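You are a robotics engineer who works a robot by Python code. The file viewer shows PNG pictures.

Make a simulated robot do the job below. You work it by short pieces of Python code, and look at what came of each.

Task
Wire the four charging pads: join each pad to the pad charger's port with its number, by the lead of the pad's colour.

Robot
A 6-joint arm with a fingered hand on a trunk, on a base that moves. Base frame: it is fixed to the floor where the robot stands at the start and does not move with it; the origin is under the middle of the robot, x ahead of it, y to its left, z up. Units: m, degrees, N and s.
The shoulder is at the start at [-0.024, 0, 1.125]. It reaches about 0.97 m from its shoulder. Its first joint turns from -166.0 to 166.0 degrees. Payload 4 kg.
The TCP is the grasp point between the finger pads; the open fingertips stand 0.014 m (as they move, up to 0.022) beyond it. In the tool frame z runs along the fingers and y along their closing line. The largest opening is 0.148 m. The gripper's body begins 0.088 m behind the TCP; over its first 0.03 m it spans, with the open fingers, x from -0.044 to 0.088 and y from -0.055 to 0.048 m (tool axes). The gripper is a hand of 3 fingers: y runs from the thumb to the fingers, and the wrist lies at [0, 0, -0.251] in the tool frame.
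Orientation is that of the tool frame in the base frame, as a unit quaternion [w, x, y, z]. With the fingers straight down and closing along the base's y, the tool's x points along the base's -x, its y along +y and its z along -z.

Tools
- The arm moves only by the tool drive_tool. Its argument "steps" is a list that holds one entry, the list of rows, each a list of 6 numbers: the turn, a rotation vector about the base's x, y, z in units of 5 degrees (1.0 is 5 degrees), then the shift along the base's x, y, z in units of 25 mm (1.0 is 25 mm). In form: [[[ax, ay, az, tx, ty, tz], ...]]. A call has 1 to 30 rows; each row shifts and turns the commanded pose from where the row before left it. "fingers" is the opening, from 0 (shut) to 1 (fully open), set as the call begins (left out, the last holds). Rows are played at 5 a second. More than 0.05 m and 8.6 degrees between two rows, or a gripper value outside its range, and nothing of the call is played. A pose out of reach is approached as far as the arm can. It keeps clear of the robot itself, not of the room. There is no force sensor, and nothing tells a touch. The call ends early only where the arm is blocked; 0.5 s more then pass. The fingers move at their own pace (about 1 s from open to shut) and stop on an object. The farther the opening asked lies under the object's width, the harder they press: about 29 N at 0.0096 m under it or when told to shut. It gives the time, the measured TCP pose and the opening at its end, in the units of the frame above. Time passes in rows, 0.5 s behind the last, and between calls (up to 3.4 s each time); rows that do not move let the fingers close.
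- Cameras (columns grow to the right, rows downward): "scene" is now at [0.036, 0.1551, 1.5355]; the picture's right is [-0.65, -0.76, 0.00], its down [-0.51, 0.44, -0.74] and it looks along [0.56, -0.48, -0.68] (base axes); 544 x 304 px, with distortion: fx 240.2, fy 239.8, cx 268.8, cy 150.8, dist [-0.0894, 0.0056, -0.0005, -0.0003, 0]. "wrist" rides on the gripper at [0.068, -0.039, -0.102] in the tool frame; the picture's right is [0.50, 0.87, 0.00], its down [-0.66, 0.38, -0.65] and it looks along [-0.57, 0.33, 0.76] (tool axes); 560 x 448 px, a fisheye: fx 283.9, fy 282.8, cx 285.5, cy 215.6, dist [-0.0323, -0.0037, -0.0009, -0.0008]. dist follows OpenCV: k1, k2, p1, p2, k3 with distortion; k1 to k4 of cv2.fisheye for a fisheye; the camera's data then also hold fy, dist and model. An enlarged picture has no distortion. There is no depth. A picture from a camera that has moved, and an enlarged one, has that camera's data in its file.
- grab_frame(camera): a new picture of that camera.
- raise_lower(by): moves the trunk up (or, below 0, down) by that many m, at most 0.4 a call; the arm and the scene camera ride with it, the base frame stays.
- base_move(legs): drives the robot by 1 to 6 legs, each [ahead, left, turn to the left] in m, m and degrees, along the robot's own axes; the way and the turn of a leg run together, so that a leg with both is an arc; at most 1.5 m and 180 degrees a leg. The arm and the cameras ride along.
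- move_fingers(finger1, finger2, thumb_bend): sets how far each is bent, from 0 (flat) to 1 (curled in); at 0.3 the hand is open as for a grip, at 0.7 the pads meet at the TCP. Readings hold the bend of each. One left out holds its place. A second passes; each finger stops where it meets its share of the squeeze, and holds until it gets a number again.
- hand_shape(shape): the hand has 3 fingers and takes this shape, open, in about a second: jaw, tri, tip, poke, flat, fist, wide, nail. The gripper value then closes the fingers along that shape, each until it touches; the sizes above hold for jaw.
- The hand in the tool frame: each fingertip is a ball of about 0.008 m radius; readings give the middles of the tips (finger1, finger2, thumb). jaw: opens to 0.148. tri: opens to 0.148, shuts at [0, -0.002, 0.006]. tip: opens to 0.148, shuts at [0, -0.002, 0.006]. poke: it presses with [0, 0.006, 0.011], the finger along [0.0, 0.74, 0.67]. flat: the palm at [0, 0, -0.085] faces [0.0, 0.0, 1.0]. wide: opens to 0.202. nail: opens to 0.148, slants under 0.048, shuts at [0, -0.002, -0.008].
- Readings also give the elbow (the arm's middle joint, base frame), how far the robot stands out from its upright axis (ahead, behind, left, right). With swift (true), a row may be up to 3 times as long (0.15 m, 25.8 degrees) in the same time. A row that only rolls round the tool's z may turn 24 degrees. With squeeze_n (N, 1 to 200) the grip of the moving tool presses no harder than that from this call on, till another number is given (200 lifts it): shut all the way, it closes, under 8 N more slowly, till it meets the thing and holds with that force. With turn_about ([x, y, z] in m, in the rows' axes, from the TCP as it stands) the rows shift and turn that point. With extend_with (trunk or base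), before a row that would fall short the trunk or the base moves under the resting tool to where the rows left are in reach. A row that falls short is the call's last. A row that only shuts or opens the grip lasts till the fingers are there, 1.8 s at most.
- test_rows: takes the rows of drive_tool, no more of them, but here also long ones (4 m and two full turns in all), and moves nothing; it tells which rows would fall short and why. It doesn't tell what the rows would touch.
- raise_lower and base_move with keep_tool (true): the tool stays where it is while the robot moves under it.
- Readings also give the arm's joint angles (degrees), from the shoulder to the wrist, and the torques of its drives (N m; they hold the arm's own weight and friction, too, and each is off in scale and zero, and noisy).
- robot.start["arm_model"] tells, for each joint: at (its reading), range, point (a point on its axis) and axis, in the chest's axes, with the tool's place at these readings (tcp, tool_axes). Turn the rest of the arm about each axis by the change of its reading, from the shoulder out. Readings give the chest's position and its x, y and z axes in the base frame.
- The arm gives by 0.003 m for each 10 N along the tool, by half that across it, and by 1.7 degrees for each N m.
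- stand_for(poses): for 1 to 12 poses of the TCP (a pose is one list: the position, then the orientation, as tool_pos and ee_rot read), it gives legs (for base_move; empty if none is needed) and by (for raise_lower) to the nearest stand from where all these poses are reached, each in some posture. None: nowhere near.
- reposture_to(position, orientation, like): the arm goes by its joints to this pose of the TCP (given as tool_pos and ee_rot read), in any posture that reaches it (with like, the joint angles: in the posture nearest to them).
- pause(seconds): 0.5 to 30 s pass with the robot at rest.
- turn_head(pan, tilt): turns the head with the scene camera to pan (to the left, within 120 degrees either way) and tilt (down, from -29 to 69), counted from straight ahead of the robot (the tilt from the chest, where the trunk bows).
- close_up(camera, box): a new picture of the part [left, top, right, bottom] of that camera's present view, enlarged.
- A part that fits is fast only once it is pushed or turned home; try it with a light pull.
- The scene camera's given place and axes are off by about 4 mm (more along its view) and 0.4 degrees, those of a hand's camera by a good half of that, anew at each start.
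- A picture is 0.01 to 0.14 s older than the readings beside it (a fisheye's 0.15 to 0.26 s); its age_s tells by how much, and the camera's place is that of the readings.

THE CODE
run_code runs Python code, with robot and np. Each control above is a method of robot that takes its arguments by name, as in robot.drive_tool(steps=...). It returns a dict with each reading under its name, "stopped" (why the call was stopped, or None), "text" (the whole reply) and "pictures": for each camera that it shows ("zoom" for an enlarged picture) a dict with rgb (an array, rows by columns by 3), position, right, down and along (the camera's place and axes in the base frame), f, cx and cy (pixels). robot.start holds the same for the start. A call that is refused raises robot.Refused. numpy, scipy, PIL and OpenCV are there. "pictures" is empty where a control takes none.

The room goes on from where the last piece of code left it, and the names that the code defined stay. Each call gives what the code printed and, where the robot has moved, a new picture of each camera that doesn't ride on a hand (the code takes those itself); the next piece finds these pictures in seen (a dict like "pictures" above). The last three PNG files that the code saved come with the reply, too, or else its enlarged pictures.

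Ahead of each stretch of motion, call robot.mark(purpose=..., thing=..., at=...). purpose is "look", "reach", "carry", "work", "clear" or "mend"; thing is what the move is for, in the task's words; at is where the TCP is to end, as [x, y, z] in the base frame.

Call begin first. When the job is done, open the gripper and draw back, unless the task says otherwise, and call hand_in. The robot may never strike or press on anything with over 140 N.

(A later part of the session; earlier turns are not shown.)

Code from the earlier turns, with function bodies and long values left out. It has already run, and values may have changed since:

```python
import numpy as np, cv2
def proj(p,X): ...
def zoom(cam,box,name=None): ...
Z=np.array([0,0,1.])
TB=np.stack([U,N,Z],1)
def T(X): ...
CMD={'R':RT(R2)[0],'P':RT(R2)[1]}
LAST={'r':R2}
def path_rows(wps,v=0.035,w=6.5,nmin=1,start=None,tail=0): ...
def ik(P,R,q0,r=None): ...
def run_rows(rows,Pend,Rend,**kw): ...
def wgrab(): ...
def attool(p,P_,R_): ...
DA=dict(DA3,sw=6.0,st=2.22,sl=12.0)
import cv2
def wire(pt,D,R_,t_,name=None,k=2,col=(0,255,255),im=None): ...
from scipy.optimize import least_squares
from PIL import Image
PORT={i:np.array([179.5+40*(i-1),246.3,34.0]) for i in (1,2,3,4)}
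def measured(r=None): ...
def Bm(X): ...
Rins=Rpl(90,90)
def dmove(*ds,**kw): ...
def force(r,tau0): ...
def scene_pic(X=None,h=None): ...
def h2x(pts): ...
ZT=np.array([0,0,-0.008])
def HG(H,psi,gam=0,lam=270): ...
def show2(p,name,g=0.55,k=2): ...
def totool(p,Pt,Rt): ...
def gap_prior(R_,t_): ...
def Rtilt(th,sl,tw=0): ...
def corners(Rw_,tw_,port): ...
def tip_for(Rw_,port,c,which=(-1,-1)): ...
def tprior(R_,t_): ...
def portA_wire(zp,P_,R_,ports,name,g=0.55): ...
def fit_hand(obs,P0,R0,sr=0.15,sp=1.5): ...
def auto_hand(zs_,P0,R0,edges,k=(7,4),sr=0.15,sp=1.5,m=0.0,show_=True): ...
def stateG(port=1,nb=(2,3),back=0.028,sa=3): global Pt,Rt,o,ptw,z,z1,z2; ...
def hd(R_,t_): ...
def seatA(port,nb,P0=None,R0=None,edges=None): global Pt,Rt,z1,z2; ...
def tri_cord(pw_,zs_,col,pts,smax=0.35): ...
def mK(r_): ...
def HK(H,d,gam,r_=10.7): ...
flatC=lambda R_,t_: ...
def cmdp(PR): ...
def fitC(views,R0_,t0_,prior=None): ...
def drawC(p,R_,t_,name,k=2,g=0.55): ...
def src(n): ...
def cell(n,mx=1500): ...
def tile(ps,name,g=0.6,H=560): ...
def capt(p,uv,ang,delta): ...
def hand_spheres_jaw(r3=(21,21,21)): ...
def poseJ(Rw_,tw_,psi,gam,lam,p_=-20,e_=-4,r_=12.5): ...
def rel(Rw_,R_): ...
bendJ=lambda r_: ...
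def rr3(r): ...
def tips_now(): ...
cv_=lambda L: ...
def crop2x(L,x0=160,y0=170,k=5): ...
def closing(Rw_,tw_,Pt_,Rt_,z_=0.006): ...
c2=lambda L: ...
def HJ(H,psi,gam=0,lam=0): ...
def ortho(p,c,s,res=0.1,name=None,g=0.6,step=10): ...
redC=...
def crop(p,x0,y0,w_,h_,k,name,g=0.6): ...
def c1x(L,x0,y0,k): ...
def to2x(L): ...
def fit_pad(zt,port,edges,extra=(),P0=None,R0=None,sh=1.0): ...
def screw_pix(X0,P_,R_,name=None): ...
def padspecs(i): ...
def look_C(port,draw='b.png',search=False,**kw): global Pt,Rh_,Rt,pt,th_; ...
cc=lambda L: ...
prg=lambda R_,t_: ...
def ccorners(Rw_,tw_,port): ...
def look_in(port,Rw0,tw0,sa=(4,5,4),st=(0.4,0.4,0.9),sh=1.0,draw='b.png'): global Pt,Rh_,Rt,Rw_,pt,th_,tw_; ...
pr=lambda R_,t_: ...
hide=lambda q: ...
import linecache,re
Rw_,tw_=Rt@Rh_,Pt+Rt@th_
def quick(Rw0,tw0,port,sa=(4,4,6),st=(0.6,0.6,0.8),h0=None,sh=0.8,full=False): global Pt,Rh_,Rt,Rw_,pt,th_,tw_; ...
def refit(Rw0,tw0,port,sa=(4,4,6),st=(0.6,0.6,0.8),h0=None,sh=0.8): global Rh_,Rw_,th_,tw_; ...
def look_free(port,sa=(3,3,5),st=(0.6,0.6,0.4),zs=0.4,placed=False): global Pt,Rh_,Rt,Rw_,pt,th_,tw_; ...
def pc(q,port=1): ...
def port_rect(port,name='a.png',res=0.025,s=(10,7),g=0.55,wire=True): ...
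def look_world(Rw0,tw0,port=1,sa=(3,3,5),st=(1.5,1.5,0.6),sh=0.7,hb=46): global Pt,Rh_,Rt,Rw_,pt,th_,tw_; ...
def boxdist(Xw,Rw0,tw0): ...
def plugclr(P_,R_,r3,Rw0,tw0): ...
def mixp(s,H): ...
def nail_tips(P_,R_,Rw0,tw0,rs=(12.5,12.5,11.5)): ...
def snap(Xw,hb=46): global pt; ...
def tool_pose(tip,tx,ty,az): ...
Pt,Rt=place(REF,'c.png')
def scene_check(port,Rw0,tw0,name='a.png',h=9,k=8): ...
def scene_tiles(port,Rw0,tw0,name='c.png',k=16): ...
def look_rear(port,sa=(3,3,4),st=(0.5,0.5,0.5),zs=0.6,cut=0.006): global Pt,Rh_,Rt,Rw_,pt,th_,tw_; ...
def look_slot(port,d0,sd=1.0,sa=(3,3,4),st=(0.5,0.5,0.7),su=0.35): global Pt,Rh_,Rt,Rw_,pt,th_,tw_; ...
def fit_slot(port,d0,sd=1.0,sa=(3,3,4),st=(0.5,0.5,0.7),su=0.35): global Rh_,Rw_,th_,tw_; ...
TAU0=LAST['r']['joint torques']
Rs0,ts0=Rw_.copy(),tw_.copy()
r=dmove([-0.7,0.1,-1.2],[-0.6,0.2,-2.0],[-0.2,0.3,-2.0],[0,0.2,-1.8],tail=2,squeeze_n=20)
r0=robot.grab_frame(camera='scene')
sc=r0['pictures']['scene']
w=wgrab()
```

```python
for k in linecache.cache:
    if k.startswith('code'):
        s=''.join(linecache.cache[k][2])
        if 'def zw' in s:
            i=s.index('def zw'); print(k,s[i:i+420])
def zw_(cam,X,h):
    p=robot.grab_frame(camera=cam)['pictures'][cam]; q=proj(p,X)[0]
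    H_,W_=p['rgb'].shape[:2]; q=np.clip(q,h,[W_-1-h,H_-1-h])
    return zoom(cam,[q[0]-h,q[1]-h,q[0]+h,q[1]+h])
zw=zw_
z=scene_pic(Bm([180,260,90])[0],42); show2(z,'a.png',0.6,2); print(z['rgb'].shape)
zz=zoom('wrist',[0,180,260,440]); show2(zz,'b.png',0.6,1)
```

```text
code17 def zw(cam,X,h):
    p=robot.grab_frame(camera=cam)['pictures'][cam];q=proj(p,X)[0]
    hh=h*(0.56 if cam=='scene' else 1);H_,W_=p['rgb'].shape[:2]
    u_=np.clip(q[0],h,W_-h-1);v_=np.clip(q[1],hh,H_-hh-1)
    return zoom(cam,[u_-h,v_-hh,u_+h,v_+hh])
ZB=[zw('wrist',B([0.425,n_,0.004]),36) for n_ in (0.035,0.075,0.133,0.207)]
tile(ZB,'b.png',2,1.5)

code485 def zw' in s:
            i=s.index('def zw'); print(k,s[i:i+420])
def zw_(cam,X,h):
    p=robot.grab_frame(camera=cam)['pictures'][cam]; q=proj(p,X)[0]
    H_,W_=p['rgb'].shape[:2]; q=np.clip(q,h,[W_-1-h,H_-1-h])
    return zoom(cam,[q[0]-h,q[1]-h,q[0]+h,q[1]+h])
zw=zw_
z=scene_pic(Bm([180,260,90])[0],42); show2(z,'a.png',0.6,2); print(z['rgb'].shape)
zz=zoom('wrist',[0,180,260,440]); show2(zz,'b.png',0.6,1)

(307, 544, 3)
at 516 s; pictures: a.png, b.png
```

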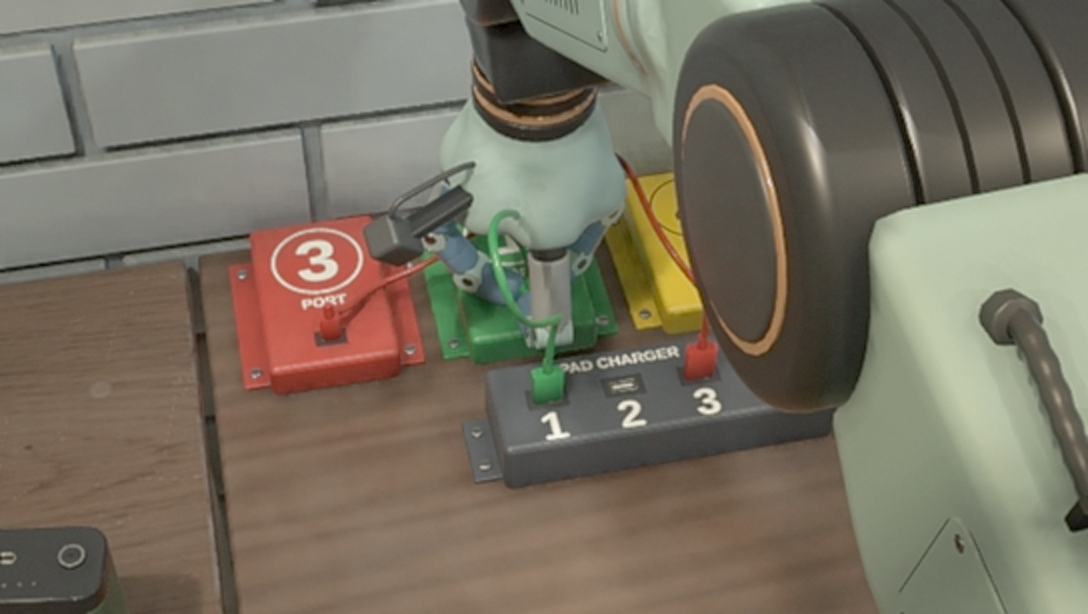

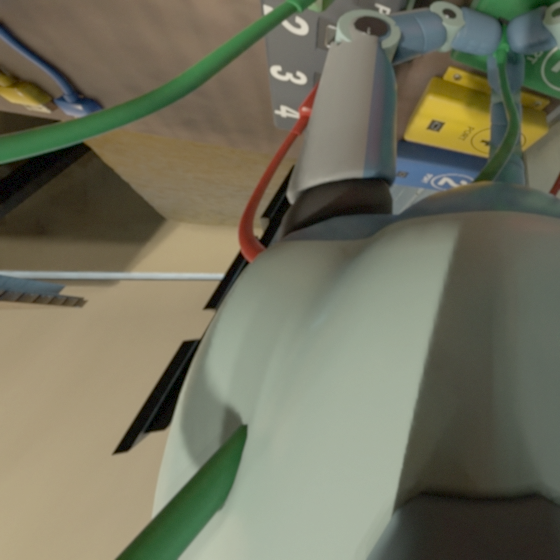

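```python
H0=T(CMD['P']+CMD['R']@ZT)*1000
wps_=[HG(H0+[0,0,7.5+22],150,2),HG(H0+[-4,-3,90],150,3),HG(H0+[-22,-20,165],146,4)]
q=np.array(LAST['r']['joint angles'])
for P_,R_ in wps_:
    q,e=ik(P_,R_,q); print(q,e)
robot.mark(purpose='clear',thing="green lead's small plug, home in pad 1",at=[float(x) for x in wps_[-1][0]])
r=dmove([0,0,3.6],[0,0,3.8])
rows=[[0.]*6]+path_rows(wps_,v=0.022,tail=2)
r=run_rows(rows,*wps_[-1],fingers=0.2,squeeze_n=200)
w=wgrab(); show2(w,'b.png',0.7,2)
z=scene_pic(Bm([180,260,110])[0],60); show2(z,'a.png',0.6,2)
```

```text
[-4.4 60.7  0.  50.4 -0.8 59.4  4.6] 0.0
[-4.9 54.2  0.  53.5 -1.  61.8  5.1] 0.0
[-6.7 45.3  0.  58.4 -1.5 64.8 11. ] 0.0
t 517.1 tcp(T) [185.6345 322.9575  25.4   ] err mm(T) [0.8345 1.3783 1.1951] rot err [ 0.1321 -0.0077 -0.0857] stopped None
 bend [0.74, 0.74, 0.62] tips [[0.0088, 0.0048, -0.0096], [-0.0092, 0.0044, -0.0088], [0.0002, -0.0111, -0.0084]] 
 q [-4.3, 62.8, 0.0, 49.7, -0.9, 57.9, 4.6] tau [-0.45, -25.52, 0.16, -6.15, 0.39, -0.62, -0.09]
t 520.2 tcp(T) [165.4321 303.187  181.6   ] err mm(T) [ 2.6321  1.329  -0.2195] rot err [ 0.118  -0.3363 -0.2959] stopped None
 bend [0.67, 0.67, 0.56] tips [[0.0194, 0.0106, -0.0087], [-0.0201, 0.0108, -0.0082], [-0.0002, -0.023, -0.0078]] 
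 q [-6.6, 45.2, 0.0, 58.6, -1.9, 64.6, 11.3] tau [1.02, -25.17, 0.7, -7.65, -0.05, -0.13, -0.19]
at 521 s; pictures: scene, b.png, a.png
```

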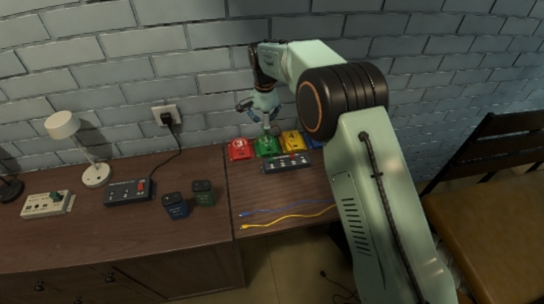

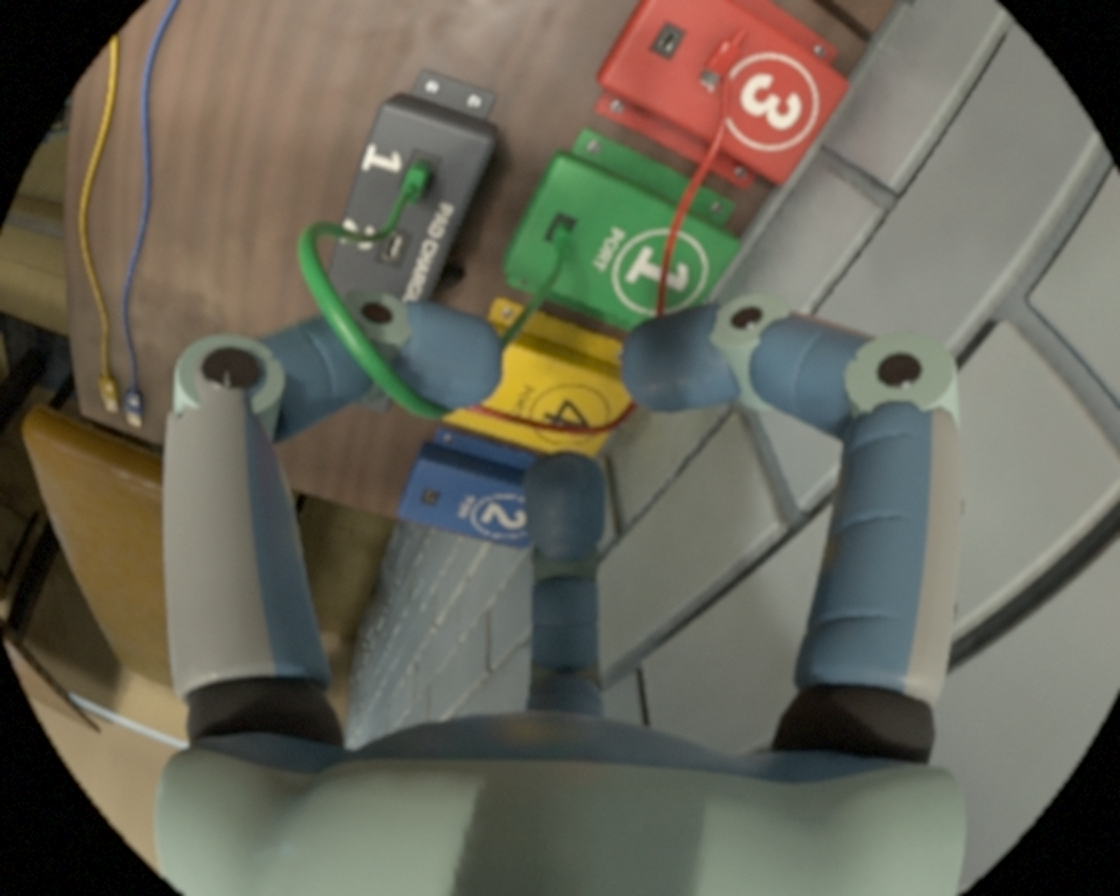

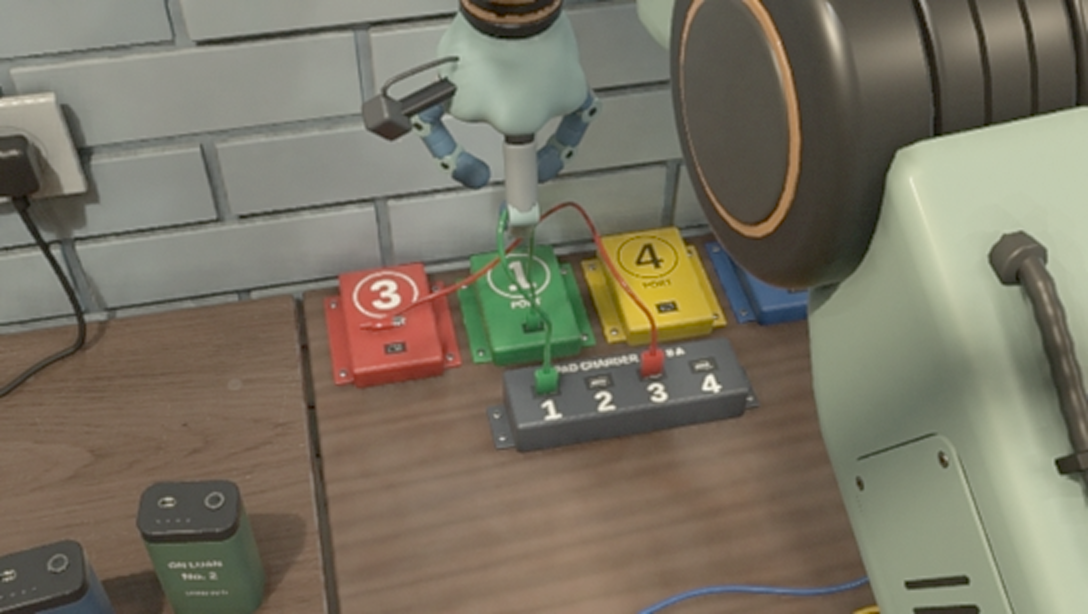

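```python
z=scene_pic(Bm([90,320,40])[0],18); show2(z,'a.png',0.6,2)
zz=zoom('wrist',[310,0,410,100]); show2(zz,'b.png',0.6,2)
z3=scene_pic(Bm([220,270,110])[0],32); show2(z3,'c.png',0.6,2)
print(LAST['r']['time'] if 'time' in LAST['r'] else LAST['r'].keys())
```

```text
dict_keys(['stopped', 'text', 't', 'tool_pos', 'ee_rot', 'width', 'shape', 'bend', 'fingertips', 'joint angles', 'joint torques', 'elbow', "joints allow a turn about the tool's z of", 'trunk travel left (down, up)', 'robot x, y, heading', 'stands out', 'chest position', 'chest axes', 'head pan, tilt', 'pictures'])
at 521 s; pictures: a.png, b.png, c.png
```

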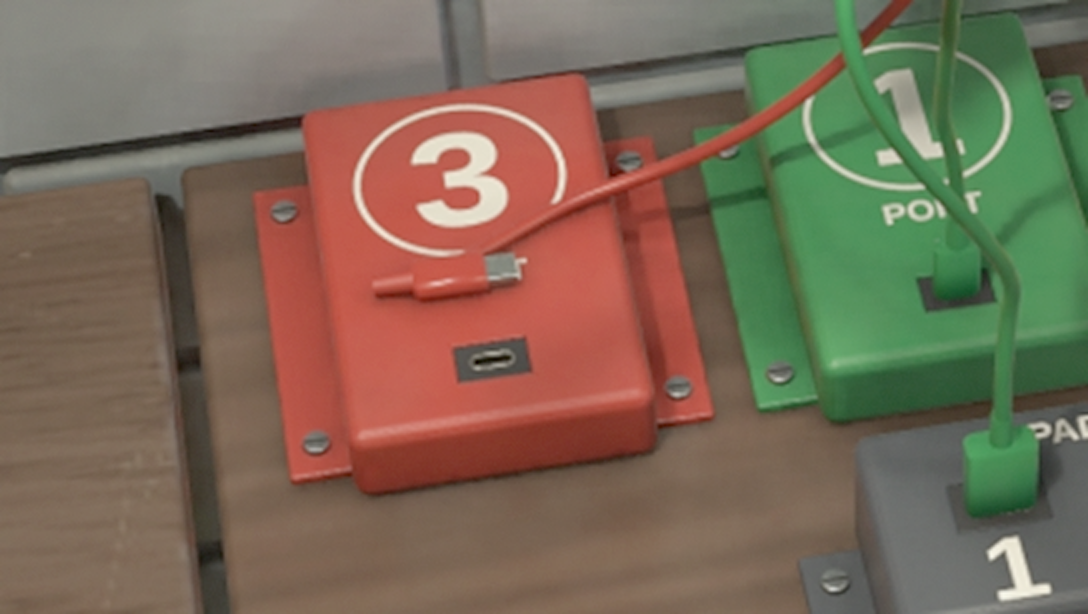

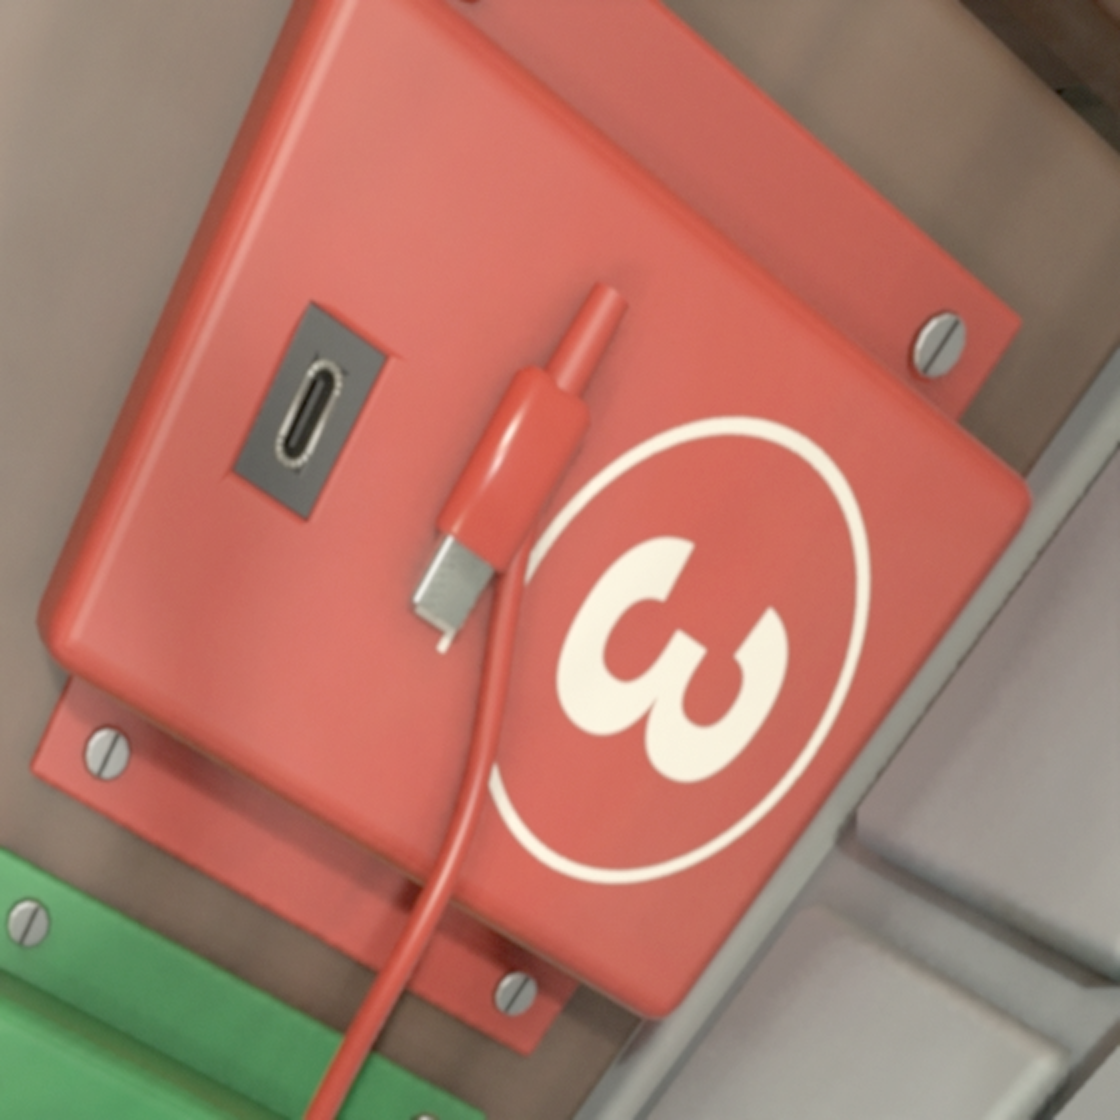

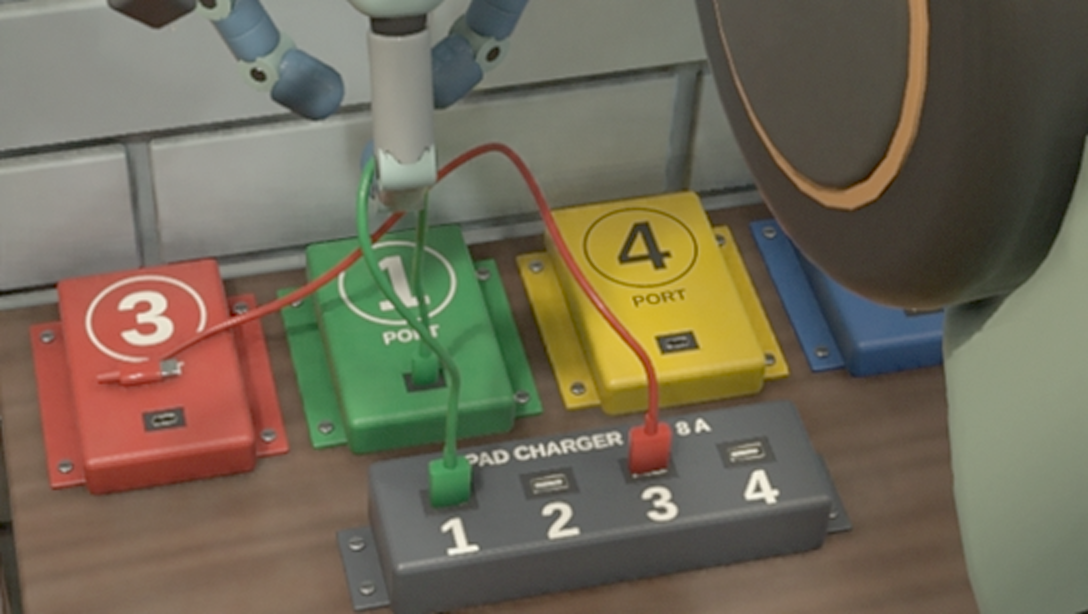

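```python
zz=zoom('wrist',[343,20,379,62]); show2(zz,'b.png',0.9,2); print(zz['rgb'].shape)
z=scene_pic(Bm([80,335,26])[0],8); show2(z,'a.png',0.8,2)
z3=scene_pic(Bm([228,240,45])[0],14); 
im=wire(z3,DA,Rins,Bm(PORT[3]+[0,0,-12])[0]); wire(z3,DA,Rins,Bm(PORT[1]+[0,0,-12])[0],'c.png',im=im);
print(robot.grab_frame(camera='scene')['text'][:300])
```

```text
(560, 560, 3)
taken
at 521 s; pictures: b.png, a.png, c.png
```

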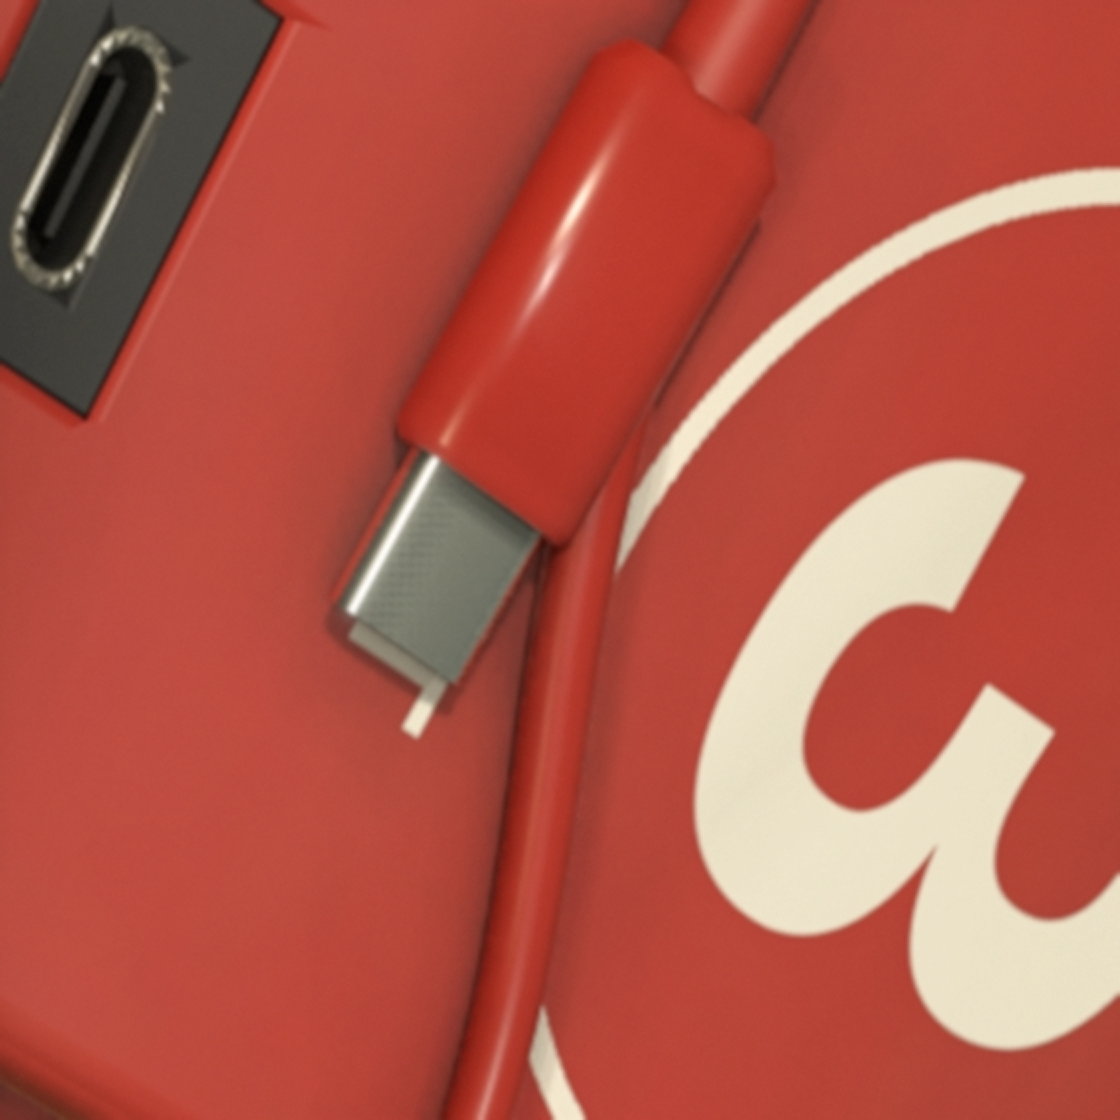

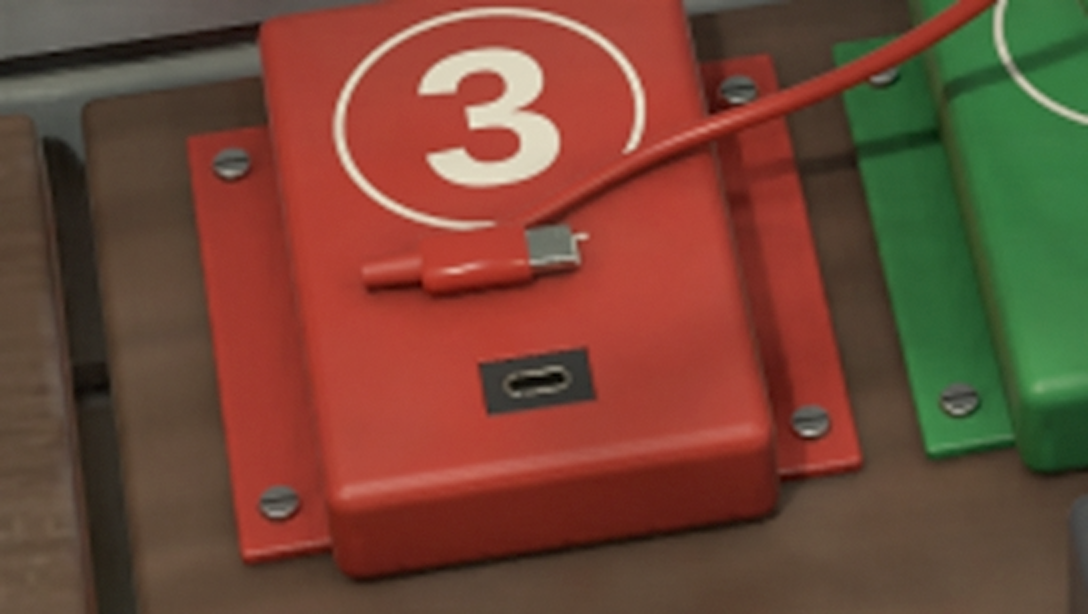

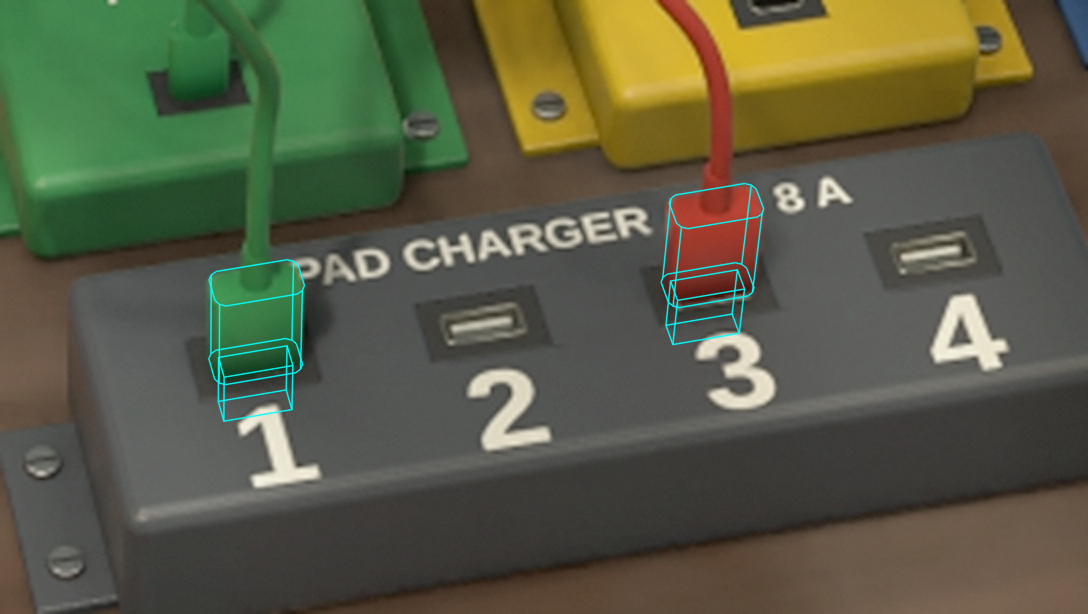

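```python
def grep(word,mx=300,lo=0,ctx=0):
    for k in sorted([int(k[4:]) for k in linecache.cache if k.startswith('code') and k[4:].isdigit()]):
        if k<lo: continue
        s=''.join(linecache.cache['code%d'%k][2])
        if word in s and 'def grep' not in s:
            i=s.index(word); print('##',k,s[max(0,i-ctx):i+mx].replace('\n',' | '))
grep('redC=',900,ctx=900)
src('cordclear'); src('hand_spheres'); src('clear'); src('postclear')
print(np.round(redC,0))
```

```text
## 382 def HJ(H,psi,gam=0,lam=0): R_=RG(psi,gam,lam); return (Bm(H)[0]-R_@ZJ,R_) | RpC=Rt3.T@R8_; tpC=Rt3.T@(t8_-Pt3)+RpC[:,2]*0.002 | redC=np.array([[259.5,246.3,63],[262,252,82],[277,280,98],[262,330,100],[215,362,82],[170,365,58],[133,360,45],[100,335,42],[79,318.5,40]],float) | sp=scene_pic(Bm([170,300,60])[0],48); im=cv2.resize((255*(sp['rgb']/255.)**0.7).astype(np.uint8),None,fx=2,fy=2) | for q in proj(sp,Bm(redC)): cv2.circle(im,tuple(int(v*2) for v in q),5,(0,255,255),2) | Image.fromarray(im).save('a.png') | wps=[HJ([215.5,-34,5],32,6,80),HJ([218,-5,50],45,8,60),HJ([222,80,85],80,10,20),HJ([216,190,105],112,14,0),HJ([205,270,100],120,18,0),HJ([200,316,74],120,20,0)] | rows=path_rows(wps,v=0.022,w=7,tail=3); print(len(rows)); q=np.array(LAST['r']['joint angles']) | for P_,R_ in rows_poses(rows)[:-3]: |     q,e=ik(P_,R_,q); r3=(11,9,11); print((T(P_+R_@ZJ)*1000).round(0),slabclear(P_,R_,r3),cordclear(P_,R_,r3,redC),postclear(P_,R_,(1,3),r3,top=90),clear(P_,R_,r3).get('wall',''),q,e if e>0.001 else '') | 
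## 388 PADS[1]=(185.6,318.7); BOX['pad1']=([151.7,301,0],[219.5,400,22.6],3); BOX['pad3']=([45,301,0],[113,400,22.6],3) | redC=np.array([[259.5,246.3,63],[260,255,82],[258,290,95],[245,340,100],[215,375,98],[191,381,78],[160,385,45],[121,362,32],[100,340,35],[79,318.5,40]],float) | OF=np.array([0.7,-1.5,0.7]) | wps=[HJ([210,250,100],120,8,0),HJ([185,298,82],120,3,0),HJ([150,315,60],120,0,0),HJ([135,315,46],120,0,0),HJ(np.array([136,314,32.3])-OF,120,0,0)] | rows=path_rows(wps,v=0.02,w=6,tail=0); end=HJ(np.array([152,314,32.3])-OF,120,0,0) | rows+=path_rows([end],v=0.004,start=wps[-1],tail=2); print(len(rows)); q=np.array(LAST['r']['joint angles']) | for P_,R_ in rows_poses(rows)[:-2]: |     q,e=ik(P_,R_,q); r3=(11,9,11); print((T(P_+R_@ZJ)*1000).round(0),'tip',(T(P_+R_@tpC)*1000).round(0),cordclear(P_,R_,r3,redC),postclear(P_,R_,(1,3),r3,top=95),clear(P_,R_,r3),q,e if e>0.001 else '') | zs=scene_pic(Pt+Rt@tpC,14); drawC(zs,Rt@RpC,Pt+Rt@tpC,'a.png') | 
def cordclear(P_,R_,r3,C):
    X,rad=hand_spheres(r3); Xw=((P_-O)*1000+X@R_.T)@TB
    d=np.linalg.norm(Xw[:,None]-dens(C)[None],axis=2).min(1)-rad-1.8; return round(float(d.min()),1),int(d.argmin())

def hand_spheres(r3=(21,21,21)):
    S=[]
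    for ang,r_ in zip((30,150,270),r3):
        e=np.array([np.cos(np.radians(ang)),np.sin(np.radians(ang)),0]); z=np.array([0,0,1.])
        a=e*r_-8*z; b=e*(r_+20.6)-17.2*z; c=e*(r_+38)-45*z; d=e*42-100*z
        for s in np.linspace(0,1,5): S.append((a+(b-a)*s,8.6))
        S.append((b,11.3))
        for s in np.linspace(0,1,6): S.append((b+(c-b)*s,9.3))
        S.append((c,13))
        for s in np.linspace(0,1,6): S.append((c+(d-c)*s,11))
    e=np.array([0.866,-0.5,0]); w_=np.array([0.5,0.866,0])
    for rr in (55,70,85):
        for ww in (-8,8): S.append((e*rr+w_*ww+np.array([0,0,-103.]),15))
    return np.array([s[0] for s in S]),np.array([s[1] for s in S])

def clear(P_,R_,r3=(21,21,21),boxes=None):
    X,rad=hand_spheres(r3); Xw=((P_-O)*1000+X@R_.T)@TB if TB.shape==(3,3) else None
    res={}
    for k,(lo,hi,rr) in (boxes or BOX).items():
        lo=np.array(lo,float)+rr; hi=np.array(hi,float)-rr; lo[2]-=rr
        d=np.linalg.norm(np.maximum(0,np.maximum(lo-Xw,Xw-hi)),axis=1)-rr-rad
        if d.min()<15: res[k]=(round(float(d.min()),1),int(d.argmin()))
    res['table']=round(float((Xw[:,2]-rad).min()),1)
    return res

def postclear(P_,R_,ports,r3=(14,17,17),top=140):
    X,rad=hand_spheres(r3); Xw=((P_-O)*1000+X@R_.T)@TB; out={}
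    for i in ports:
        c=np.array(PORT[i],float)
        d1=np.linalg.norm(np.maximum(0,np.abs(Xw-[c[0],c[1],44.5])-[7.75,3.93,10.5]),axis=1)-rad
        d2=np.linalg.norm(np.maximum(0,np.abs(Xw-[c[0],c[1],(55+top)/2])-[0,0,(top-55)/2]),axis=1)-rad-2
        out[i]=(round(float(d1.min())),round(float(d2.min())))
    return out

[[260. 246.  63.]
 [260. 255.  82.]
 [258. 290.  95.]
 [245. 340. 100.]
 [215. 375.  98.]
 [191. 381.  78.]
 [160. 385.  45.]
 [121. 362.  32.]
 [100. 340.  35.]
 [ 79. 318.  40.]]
at 521 s; pictures: none, as the robot has not moved
```

```python
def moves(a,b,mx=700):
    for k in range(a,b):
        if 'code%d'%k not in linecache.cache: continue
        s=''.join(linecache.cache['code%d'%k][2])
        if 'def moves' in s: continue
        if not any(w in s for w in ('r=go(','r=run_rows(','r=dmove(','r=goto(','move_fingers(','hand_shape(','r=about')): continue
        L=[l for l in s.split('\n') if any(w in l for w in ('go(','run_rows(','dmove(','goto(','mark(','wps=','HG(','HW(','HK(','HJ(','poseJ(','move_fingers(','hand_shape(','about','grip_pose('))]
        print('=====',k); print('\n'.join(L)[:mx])
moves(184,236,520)
```

```text
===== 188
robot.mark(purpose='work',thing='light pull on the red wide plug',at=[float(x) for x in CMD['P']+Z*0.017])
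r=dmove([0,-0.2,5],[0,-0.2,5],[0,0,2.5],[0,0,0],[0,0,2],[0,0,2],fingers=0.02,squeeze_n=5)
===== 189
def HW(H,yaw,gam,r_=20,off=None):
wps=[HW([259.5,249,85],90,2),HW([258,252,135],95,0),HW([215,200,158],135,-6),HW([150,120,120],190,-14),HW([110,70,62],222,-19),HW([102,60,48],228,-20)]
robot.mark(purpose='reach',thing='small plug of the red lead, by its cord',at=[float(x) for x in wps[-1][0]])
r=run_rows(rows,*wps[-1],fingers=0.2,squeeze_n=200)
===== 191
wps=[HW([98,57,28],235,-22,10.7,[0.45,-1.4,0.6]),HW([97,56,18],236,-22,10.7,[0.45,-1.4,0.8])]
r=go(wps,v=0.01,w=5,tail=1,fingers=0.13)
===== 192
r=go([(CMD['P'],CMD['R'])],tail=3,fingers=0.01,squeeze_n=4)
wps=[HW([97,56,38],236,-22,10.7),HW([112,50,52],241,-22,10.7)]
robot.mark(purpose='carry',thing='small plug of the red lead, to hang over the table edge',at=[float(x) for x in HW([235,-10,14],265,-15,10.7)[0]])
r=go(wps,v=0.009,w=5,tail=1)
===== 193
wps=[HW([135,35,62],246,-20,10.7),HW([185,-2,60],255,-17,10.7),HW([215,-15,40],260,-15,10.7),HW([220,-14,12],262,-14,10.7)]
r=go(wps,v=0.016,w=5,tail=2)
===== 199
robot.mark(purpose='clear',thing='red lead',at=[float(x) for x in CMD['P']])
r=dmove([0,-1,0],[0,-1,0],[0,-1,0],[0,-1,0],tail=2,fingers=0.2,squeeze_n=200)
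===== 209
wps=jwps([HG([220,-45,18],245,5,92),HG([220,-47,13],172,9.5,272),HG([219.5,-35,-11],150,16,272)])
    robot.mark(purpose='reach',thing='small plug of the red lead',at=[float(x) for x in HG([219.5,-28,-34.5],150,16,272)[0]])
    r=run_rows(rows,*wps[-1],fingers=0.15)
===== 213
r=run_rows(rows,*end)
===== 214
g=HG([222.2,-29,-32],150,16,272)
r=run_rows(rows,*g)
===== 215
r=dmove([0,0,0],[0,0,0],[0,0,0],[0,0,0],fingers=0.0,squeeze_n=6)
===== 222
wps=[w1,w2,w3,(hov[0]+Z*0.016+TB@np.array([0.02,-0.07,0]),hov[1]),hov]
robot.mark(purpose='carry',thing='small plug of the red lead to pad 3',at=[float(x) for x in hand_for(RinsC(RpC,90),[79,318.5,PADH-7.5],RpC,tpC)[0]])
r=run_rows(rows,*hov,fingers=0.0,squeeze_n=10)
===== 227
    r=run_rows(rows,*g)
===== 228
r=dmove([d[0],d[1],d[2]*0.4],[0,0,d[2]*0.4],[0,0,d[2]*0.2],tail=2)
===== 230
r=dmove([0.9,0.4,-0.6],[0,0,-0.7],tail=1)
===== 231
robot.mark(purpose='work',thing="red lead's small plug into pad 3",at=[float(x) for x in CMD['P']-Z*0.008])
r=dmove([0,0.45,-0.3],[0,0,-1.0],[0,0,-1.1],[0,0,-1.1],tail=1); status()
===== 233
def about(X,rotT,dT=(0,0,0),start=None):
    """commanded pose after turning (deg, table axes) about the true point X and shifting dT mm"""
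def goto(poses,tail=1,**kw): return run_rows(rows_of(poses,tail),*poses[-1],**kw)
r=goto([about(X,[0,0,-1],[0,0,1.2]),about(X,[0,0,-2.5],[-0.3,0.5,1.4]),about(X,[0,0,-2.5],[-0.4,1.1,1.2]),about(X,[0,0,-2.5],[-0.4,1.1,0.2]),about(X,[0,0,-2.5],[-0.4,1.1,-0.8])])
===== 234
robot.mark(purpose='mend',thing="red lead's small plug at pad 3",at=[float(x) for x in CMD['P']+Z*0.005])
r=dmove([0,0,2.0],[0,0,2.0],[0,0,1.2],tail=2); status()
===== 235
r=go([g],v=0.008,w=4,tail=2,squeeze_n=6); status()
at 521 s; pictures: none, as the robot has not moved
```

```python
from scipy.interpolate import CubicSpline
Pt,Rt=measured()
wW=attool(wgrab(),Pt,Rt); sS=scene_pic(Bm([220,270,110])[0],32)
def polyd(q,poly):
    a=poly[:-1];d=poly[1:]-a; t=np.clip(((q[:,None]-a)*d).sum(2)/np.maximum((d*d).sum(1),1e-9),0,1)
    return np.linalg.norm(q[:,None]-(a+t[...,None]*d),axis=2).min(1)
def curve(K,n=120): return CubicSpline(np.linspace(0,1,len(K)),K)(np.linspace(0,1,n))
def fitcord(K0,views,fix=(0,-1),L=None,ws=0.25):
    K0=np.array(K0,float); free=[i for i in range(len(K0)) if i not in [f%len(K0) for f in fix]]
    def mk(x): K=K0.copy(); K[free]=x.reshape(-1,3); return K
    def f(x):
        K=mk(x); C=curve(K); res=[]
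        for p,pts,sg in views: res+=list(polyd(h2x(pts),proj(p,Bm(C)))/sg)
        seg=np.linalg.norm(np.diff(K,axis=0),axis=1); res+=list((seg-seg.mean())/3); res+=list(np.diff(K,2,axis=0).ravel()*ws/4)
        if L: res.append((np.linalg.norm(np.diff(C,axis=0),axis=1).sum()-L)/5)
        return np.array(res)
    s=least_squares(f,K0[free].ravel(),loss='soft_l1'); K=mk(s.x); C=curve(K)
    print('len',np.linalg.norm(np.diff(C,axis=0),axis=1).sum().round(0),'cost',round(s.cost,1)); return K
def drawcords(p,Ks,name,k=2,g=0.6):
    im=cv2.resize((255*(p['rgb']/255.)**g).astype(np.uint8),None,fx=k,fy=k,interpolation=cv2.INTER_CUBIC)
    for K in Ks:
        for q in (proj(p,Bm(curve(K,50)))+.5)*k-.5: cv2.circle(im,(int(round(q[0])),int(round(q[1]))),2,(0,255,255),-1)
    Image.fromarray(im).save(name)
gw=[(405,200),(385,228),(350,232),(320,232),(305,255),(320,295),(350,345),(385,385),(420,408),(445,410),(505,340),(530,305),(552,272)]
gs=[(451,440),(453,400),(452,365),(425,335),(390,290),(366,250),(360,205),(368,165),(422,200),(418,250),(417,290),(422,335)]
K0=[[179.5,246.3,64],[178,238,95],[165,235,125],[152,240,160],[150,255,195],[170,275,205],[182,290,175],[183,302,145],[184,310,113],[185,316,80],[185.6,318.7,48.3]]
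greenK=fitcord(K0,[(wW,gw,1.0),(sS,gs,1.5)]); print(greenK.round(0))
rw=[(724,110),(715,150),(690,190),(672,235),(662,290),(636,408),(610,425),(570,430),(520,422),(475,410)]
rs=[(185,352),(220,328),(270,305),(320,280),(365,250),(400,215),(445,172),(480,150),(500,147),(525,175),(550,225),(580,280),(620,330),(650,365),(654,400)]
K0=[[62,336,25],[95,345,28],[128,355,42],[160,365,60],[190,375,88],[222,375,112],[243,350,115],[252,320,105],[258,288,98],[260,258,88],[259.5,246.3,64]]
redK=fitcord(K0,[(wW,rw,1.0),(sS,rs,1.5)]); print(redK.round(0))
drawcords(wW,[greenK,redK],'a.png'); drawcords(sS,[greenK,redK],'b.png')
print((T(Pt+Rt@ZT)*1000).round(1))
```

```text
len 345.0 cost 6.4
[[180. 246.  64.]
 [181. 247.  98.]
 [174. 244. 131.]
 [156. 243. 161.]
 [147. 243. 194.]
 [159. 269. 208.]
 [172. 283. 180.]
 [179. 293. 148.]
 [179. 303. 115.]
 [181. 312.  82.]
 [186. 319.  48.]]
len 349.0 cost 7.7
[[ 62. 336.  25.]
 [ 90. 356.  24.]
 [121. 361.  37.]
 [150. 356.  54.]
 [179. 361.  73.]
 [206. 368.  94.]
 [222. 350. 117.]
 [230. 316. 120.]
 [235. 282. 114.]
 [252. 260.  94.]
 [260. 246.  64.]]
[165.4 302.6 189.6]
at 521 s; pictures: a.png, b.png
```

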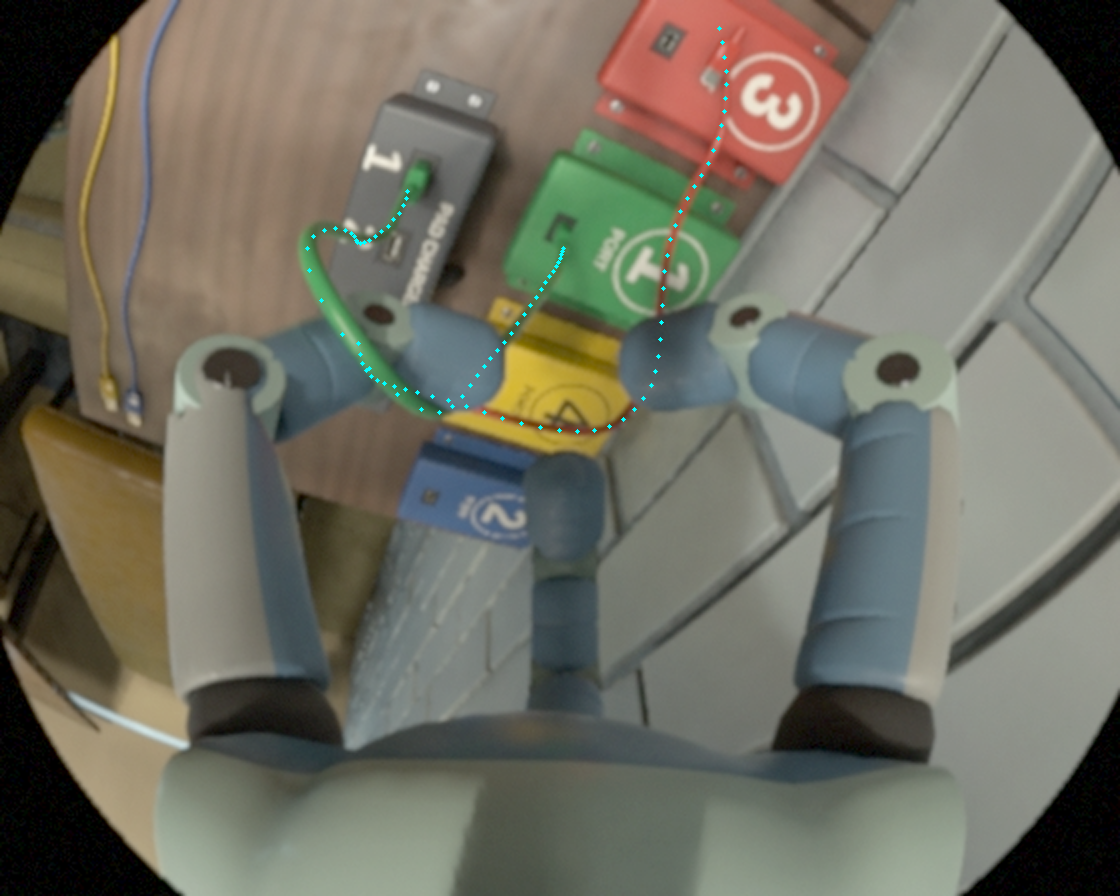

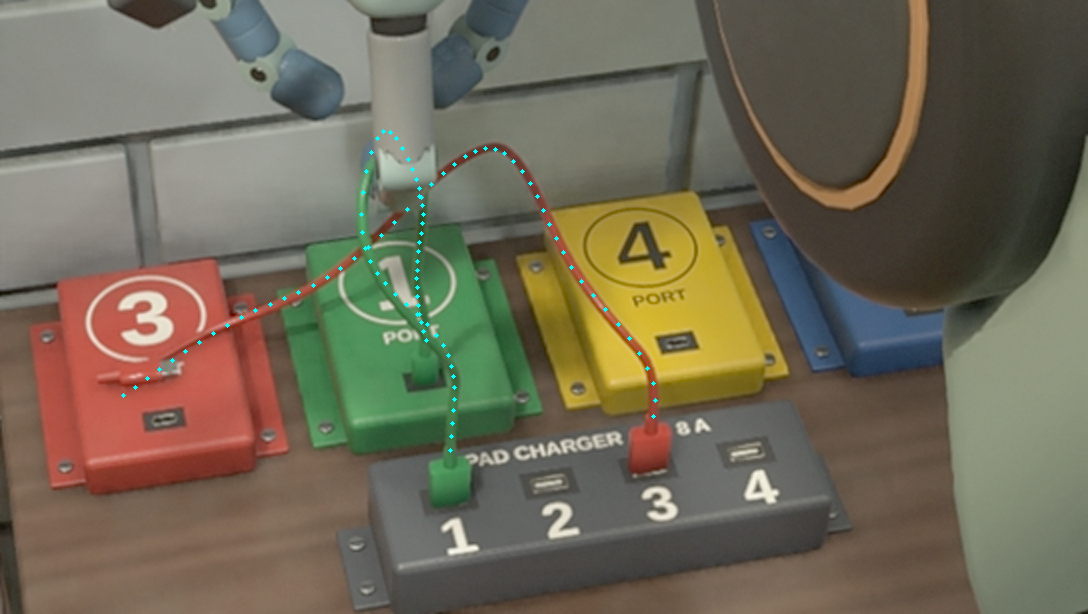

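```python
H0=T(CMD['P']+CMD['R']@ZT)*1000
wps_=[HG(H0+[1,-4,-10],147,4),HG(H0+[3,-18,-12],149,4)]
robot.mark(purpose='mend',thing="green lead's cord: slip the thumb out of its loop",at=[float(x) for x in wps_[-1][0]])
rows=path_rows(wps_,v=0.008,tail=3)
r=run_rows(rows,*wps_[-1],fingers=0.55,squeeze_n=200)
w=wgrab(); show2(w,'b.png',0.7,2)
z=scene_pic(Bm([190,270,120])[0],42); show2(z,'a.png',0.6,2)
```

```text
t 522.6 tcp(T) [168.1396 283.7284 168.2   ] err mm(T) [ 2.3396 -0.1297 -1.6195] rot err [ 0.1255 -0.2215 -0.4925] stopped None
 bend [0.48, 0.48, 0.48] tips [[0.0415, 0.0238, 0.0065], [-0.0425, 0.0242, 0.0064], [0.0004, -0.0495, 0.0055]] 
 q [-6.5, 42.4, 0.0, 66.3, -1.7, 59.7, 8.5] tau [1.03, -23.23, 0.37, -6.22, -0.01, -0.22, -0.08]
at 523 s; pictures: scene, b.png, a.png
```

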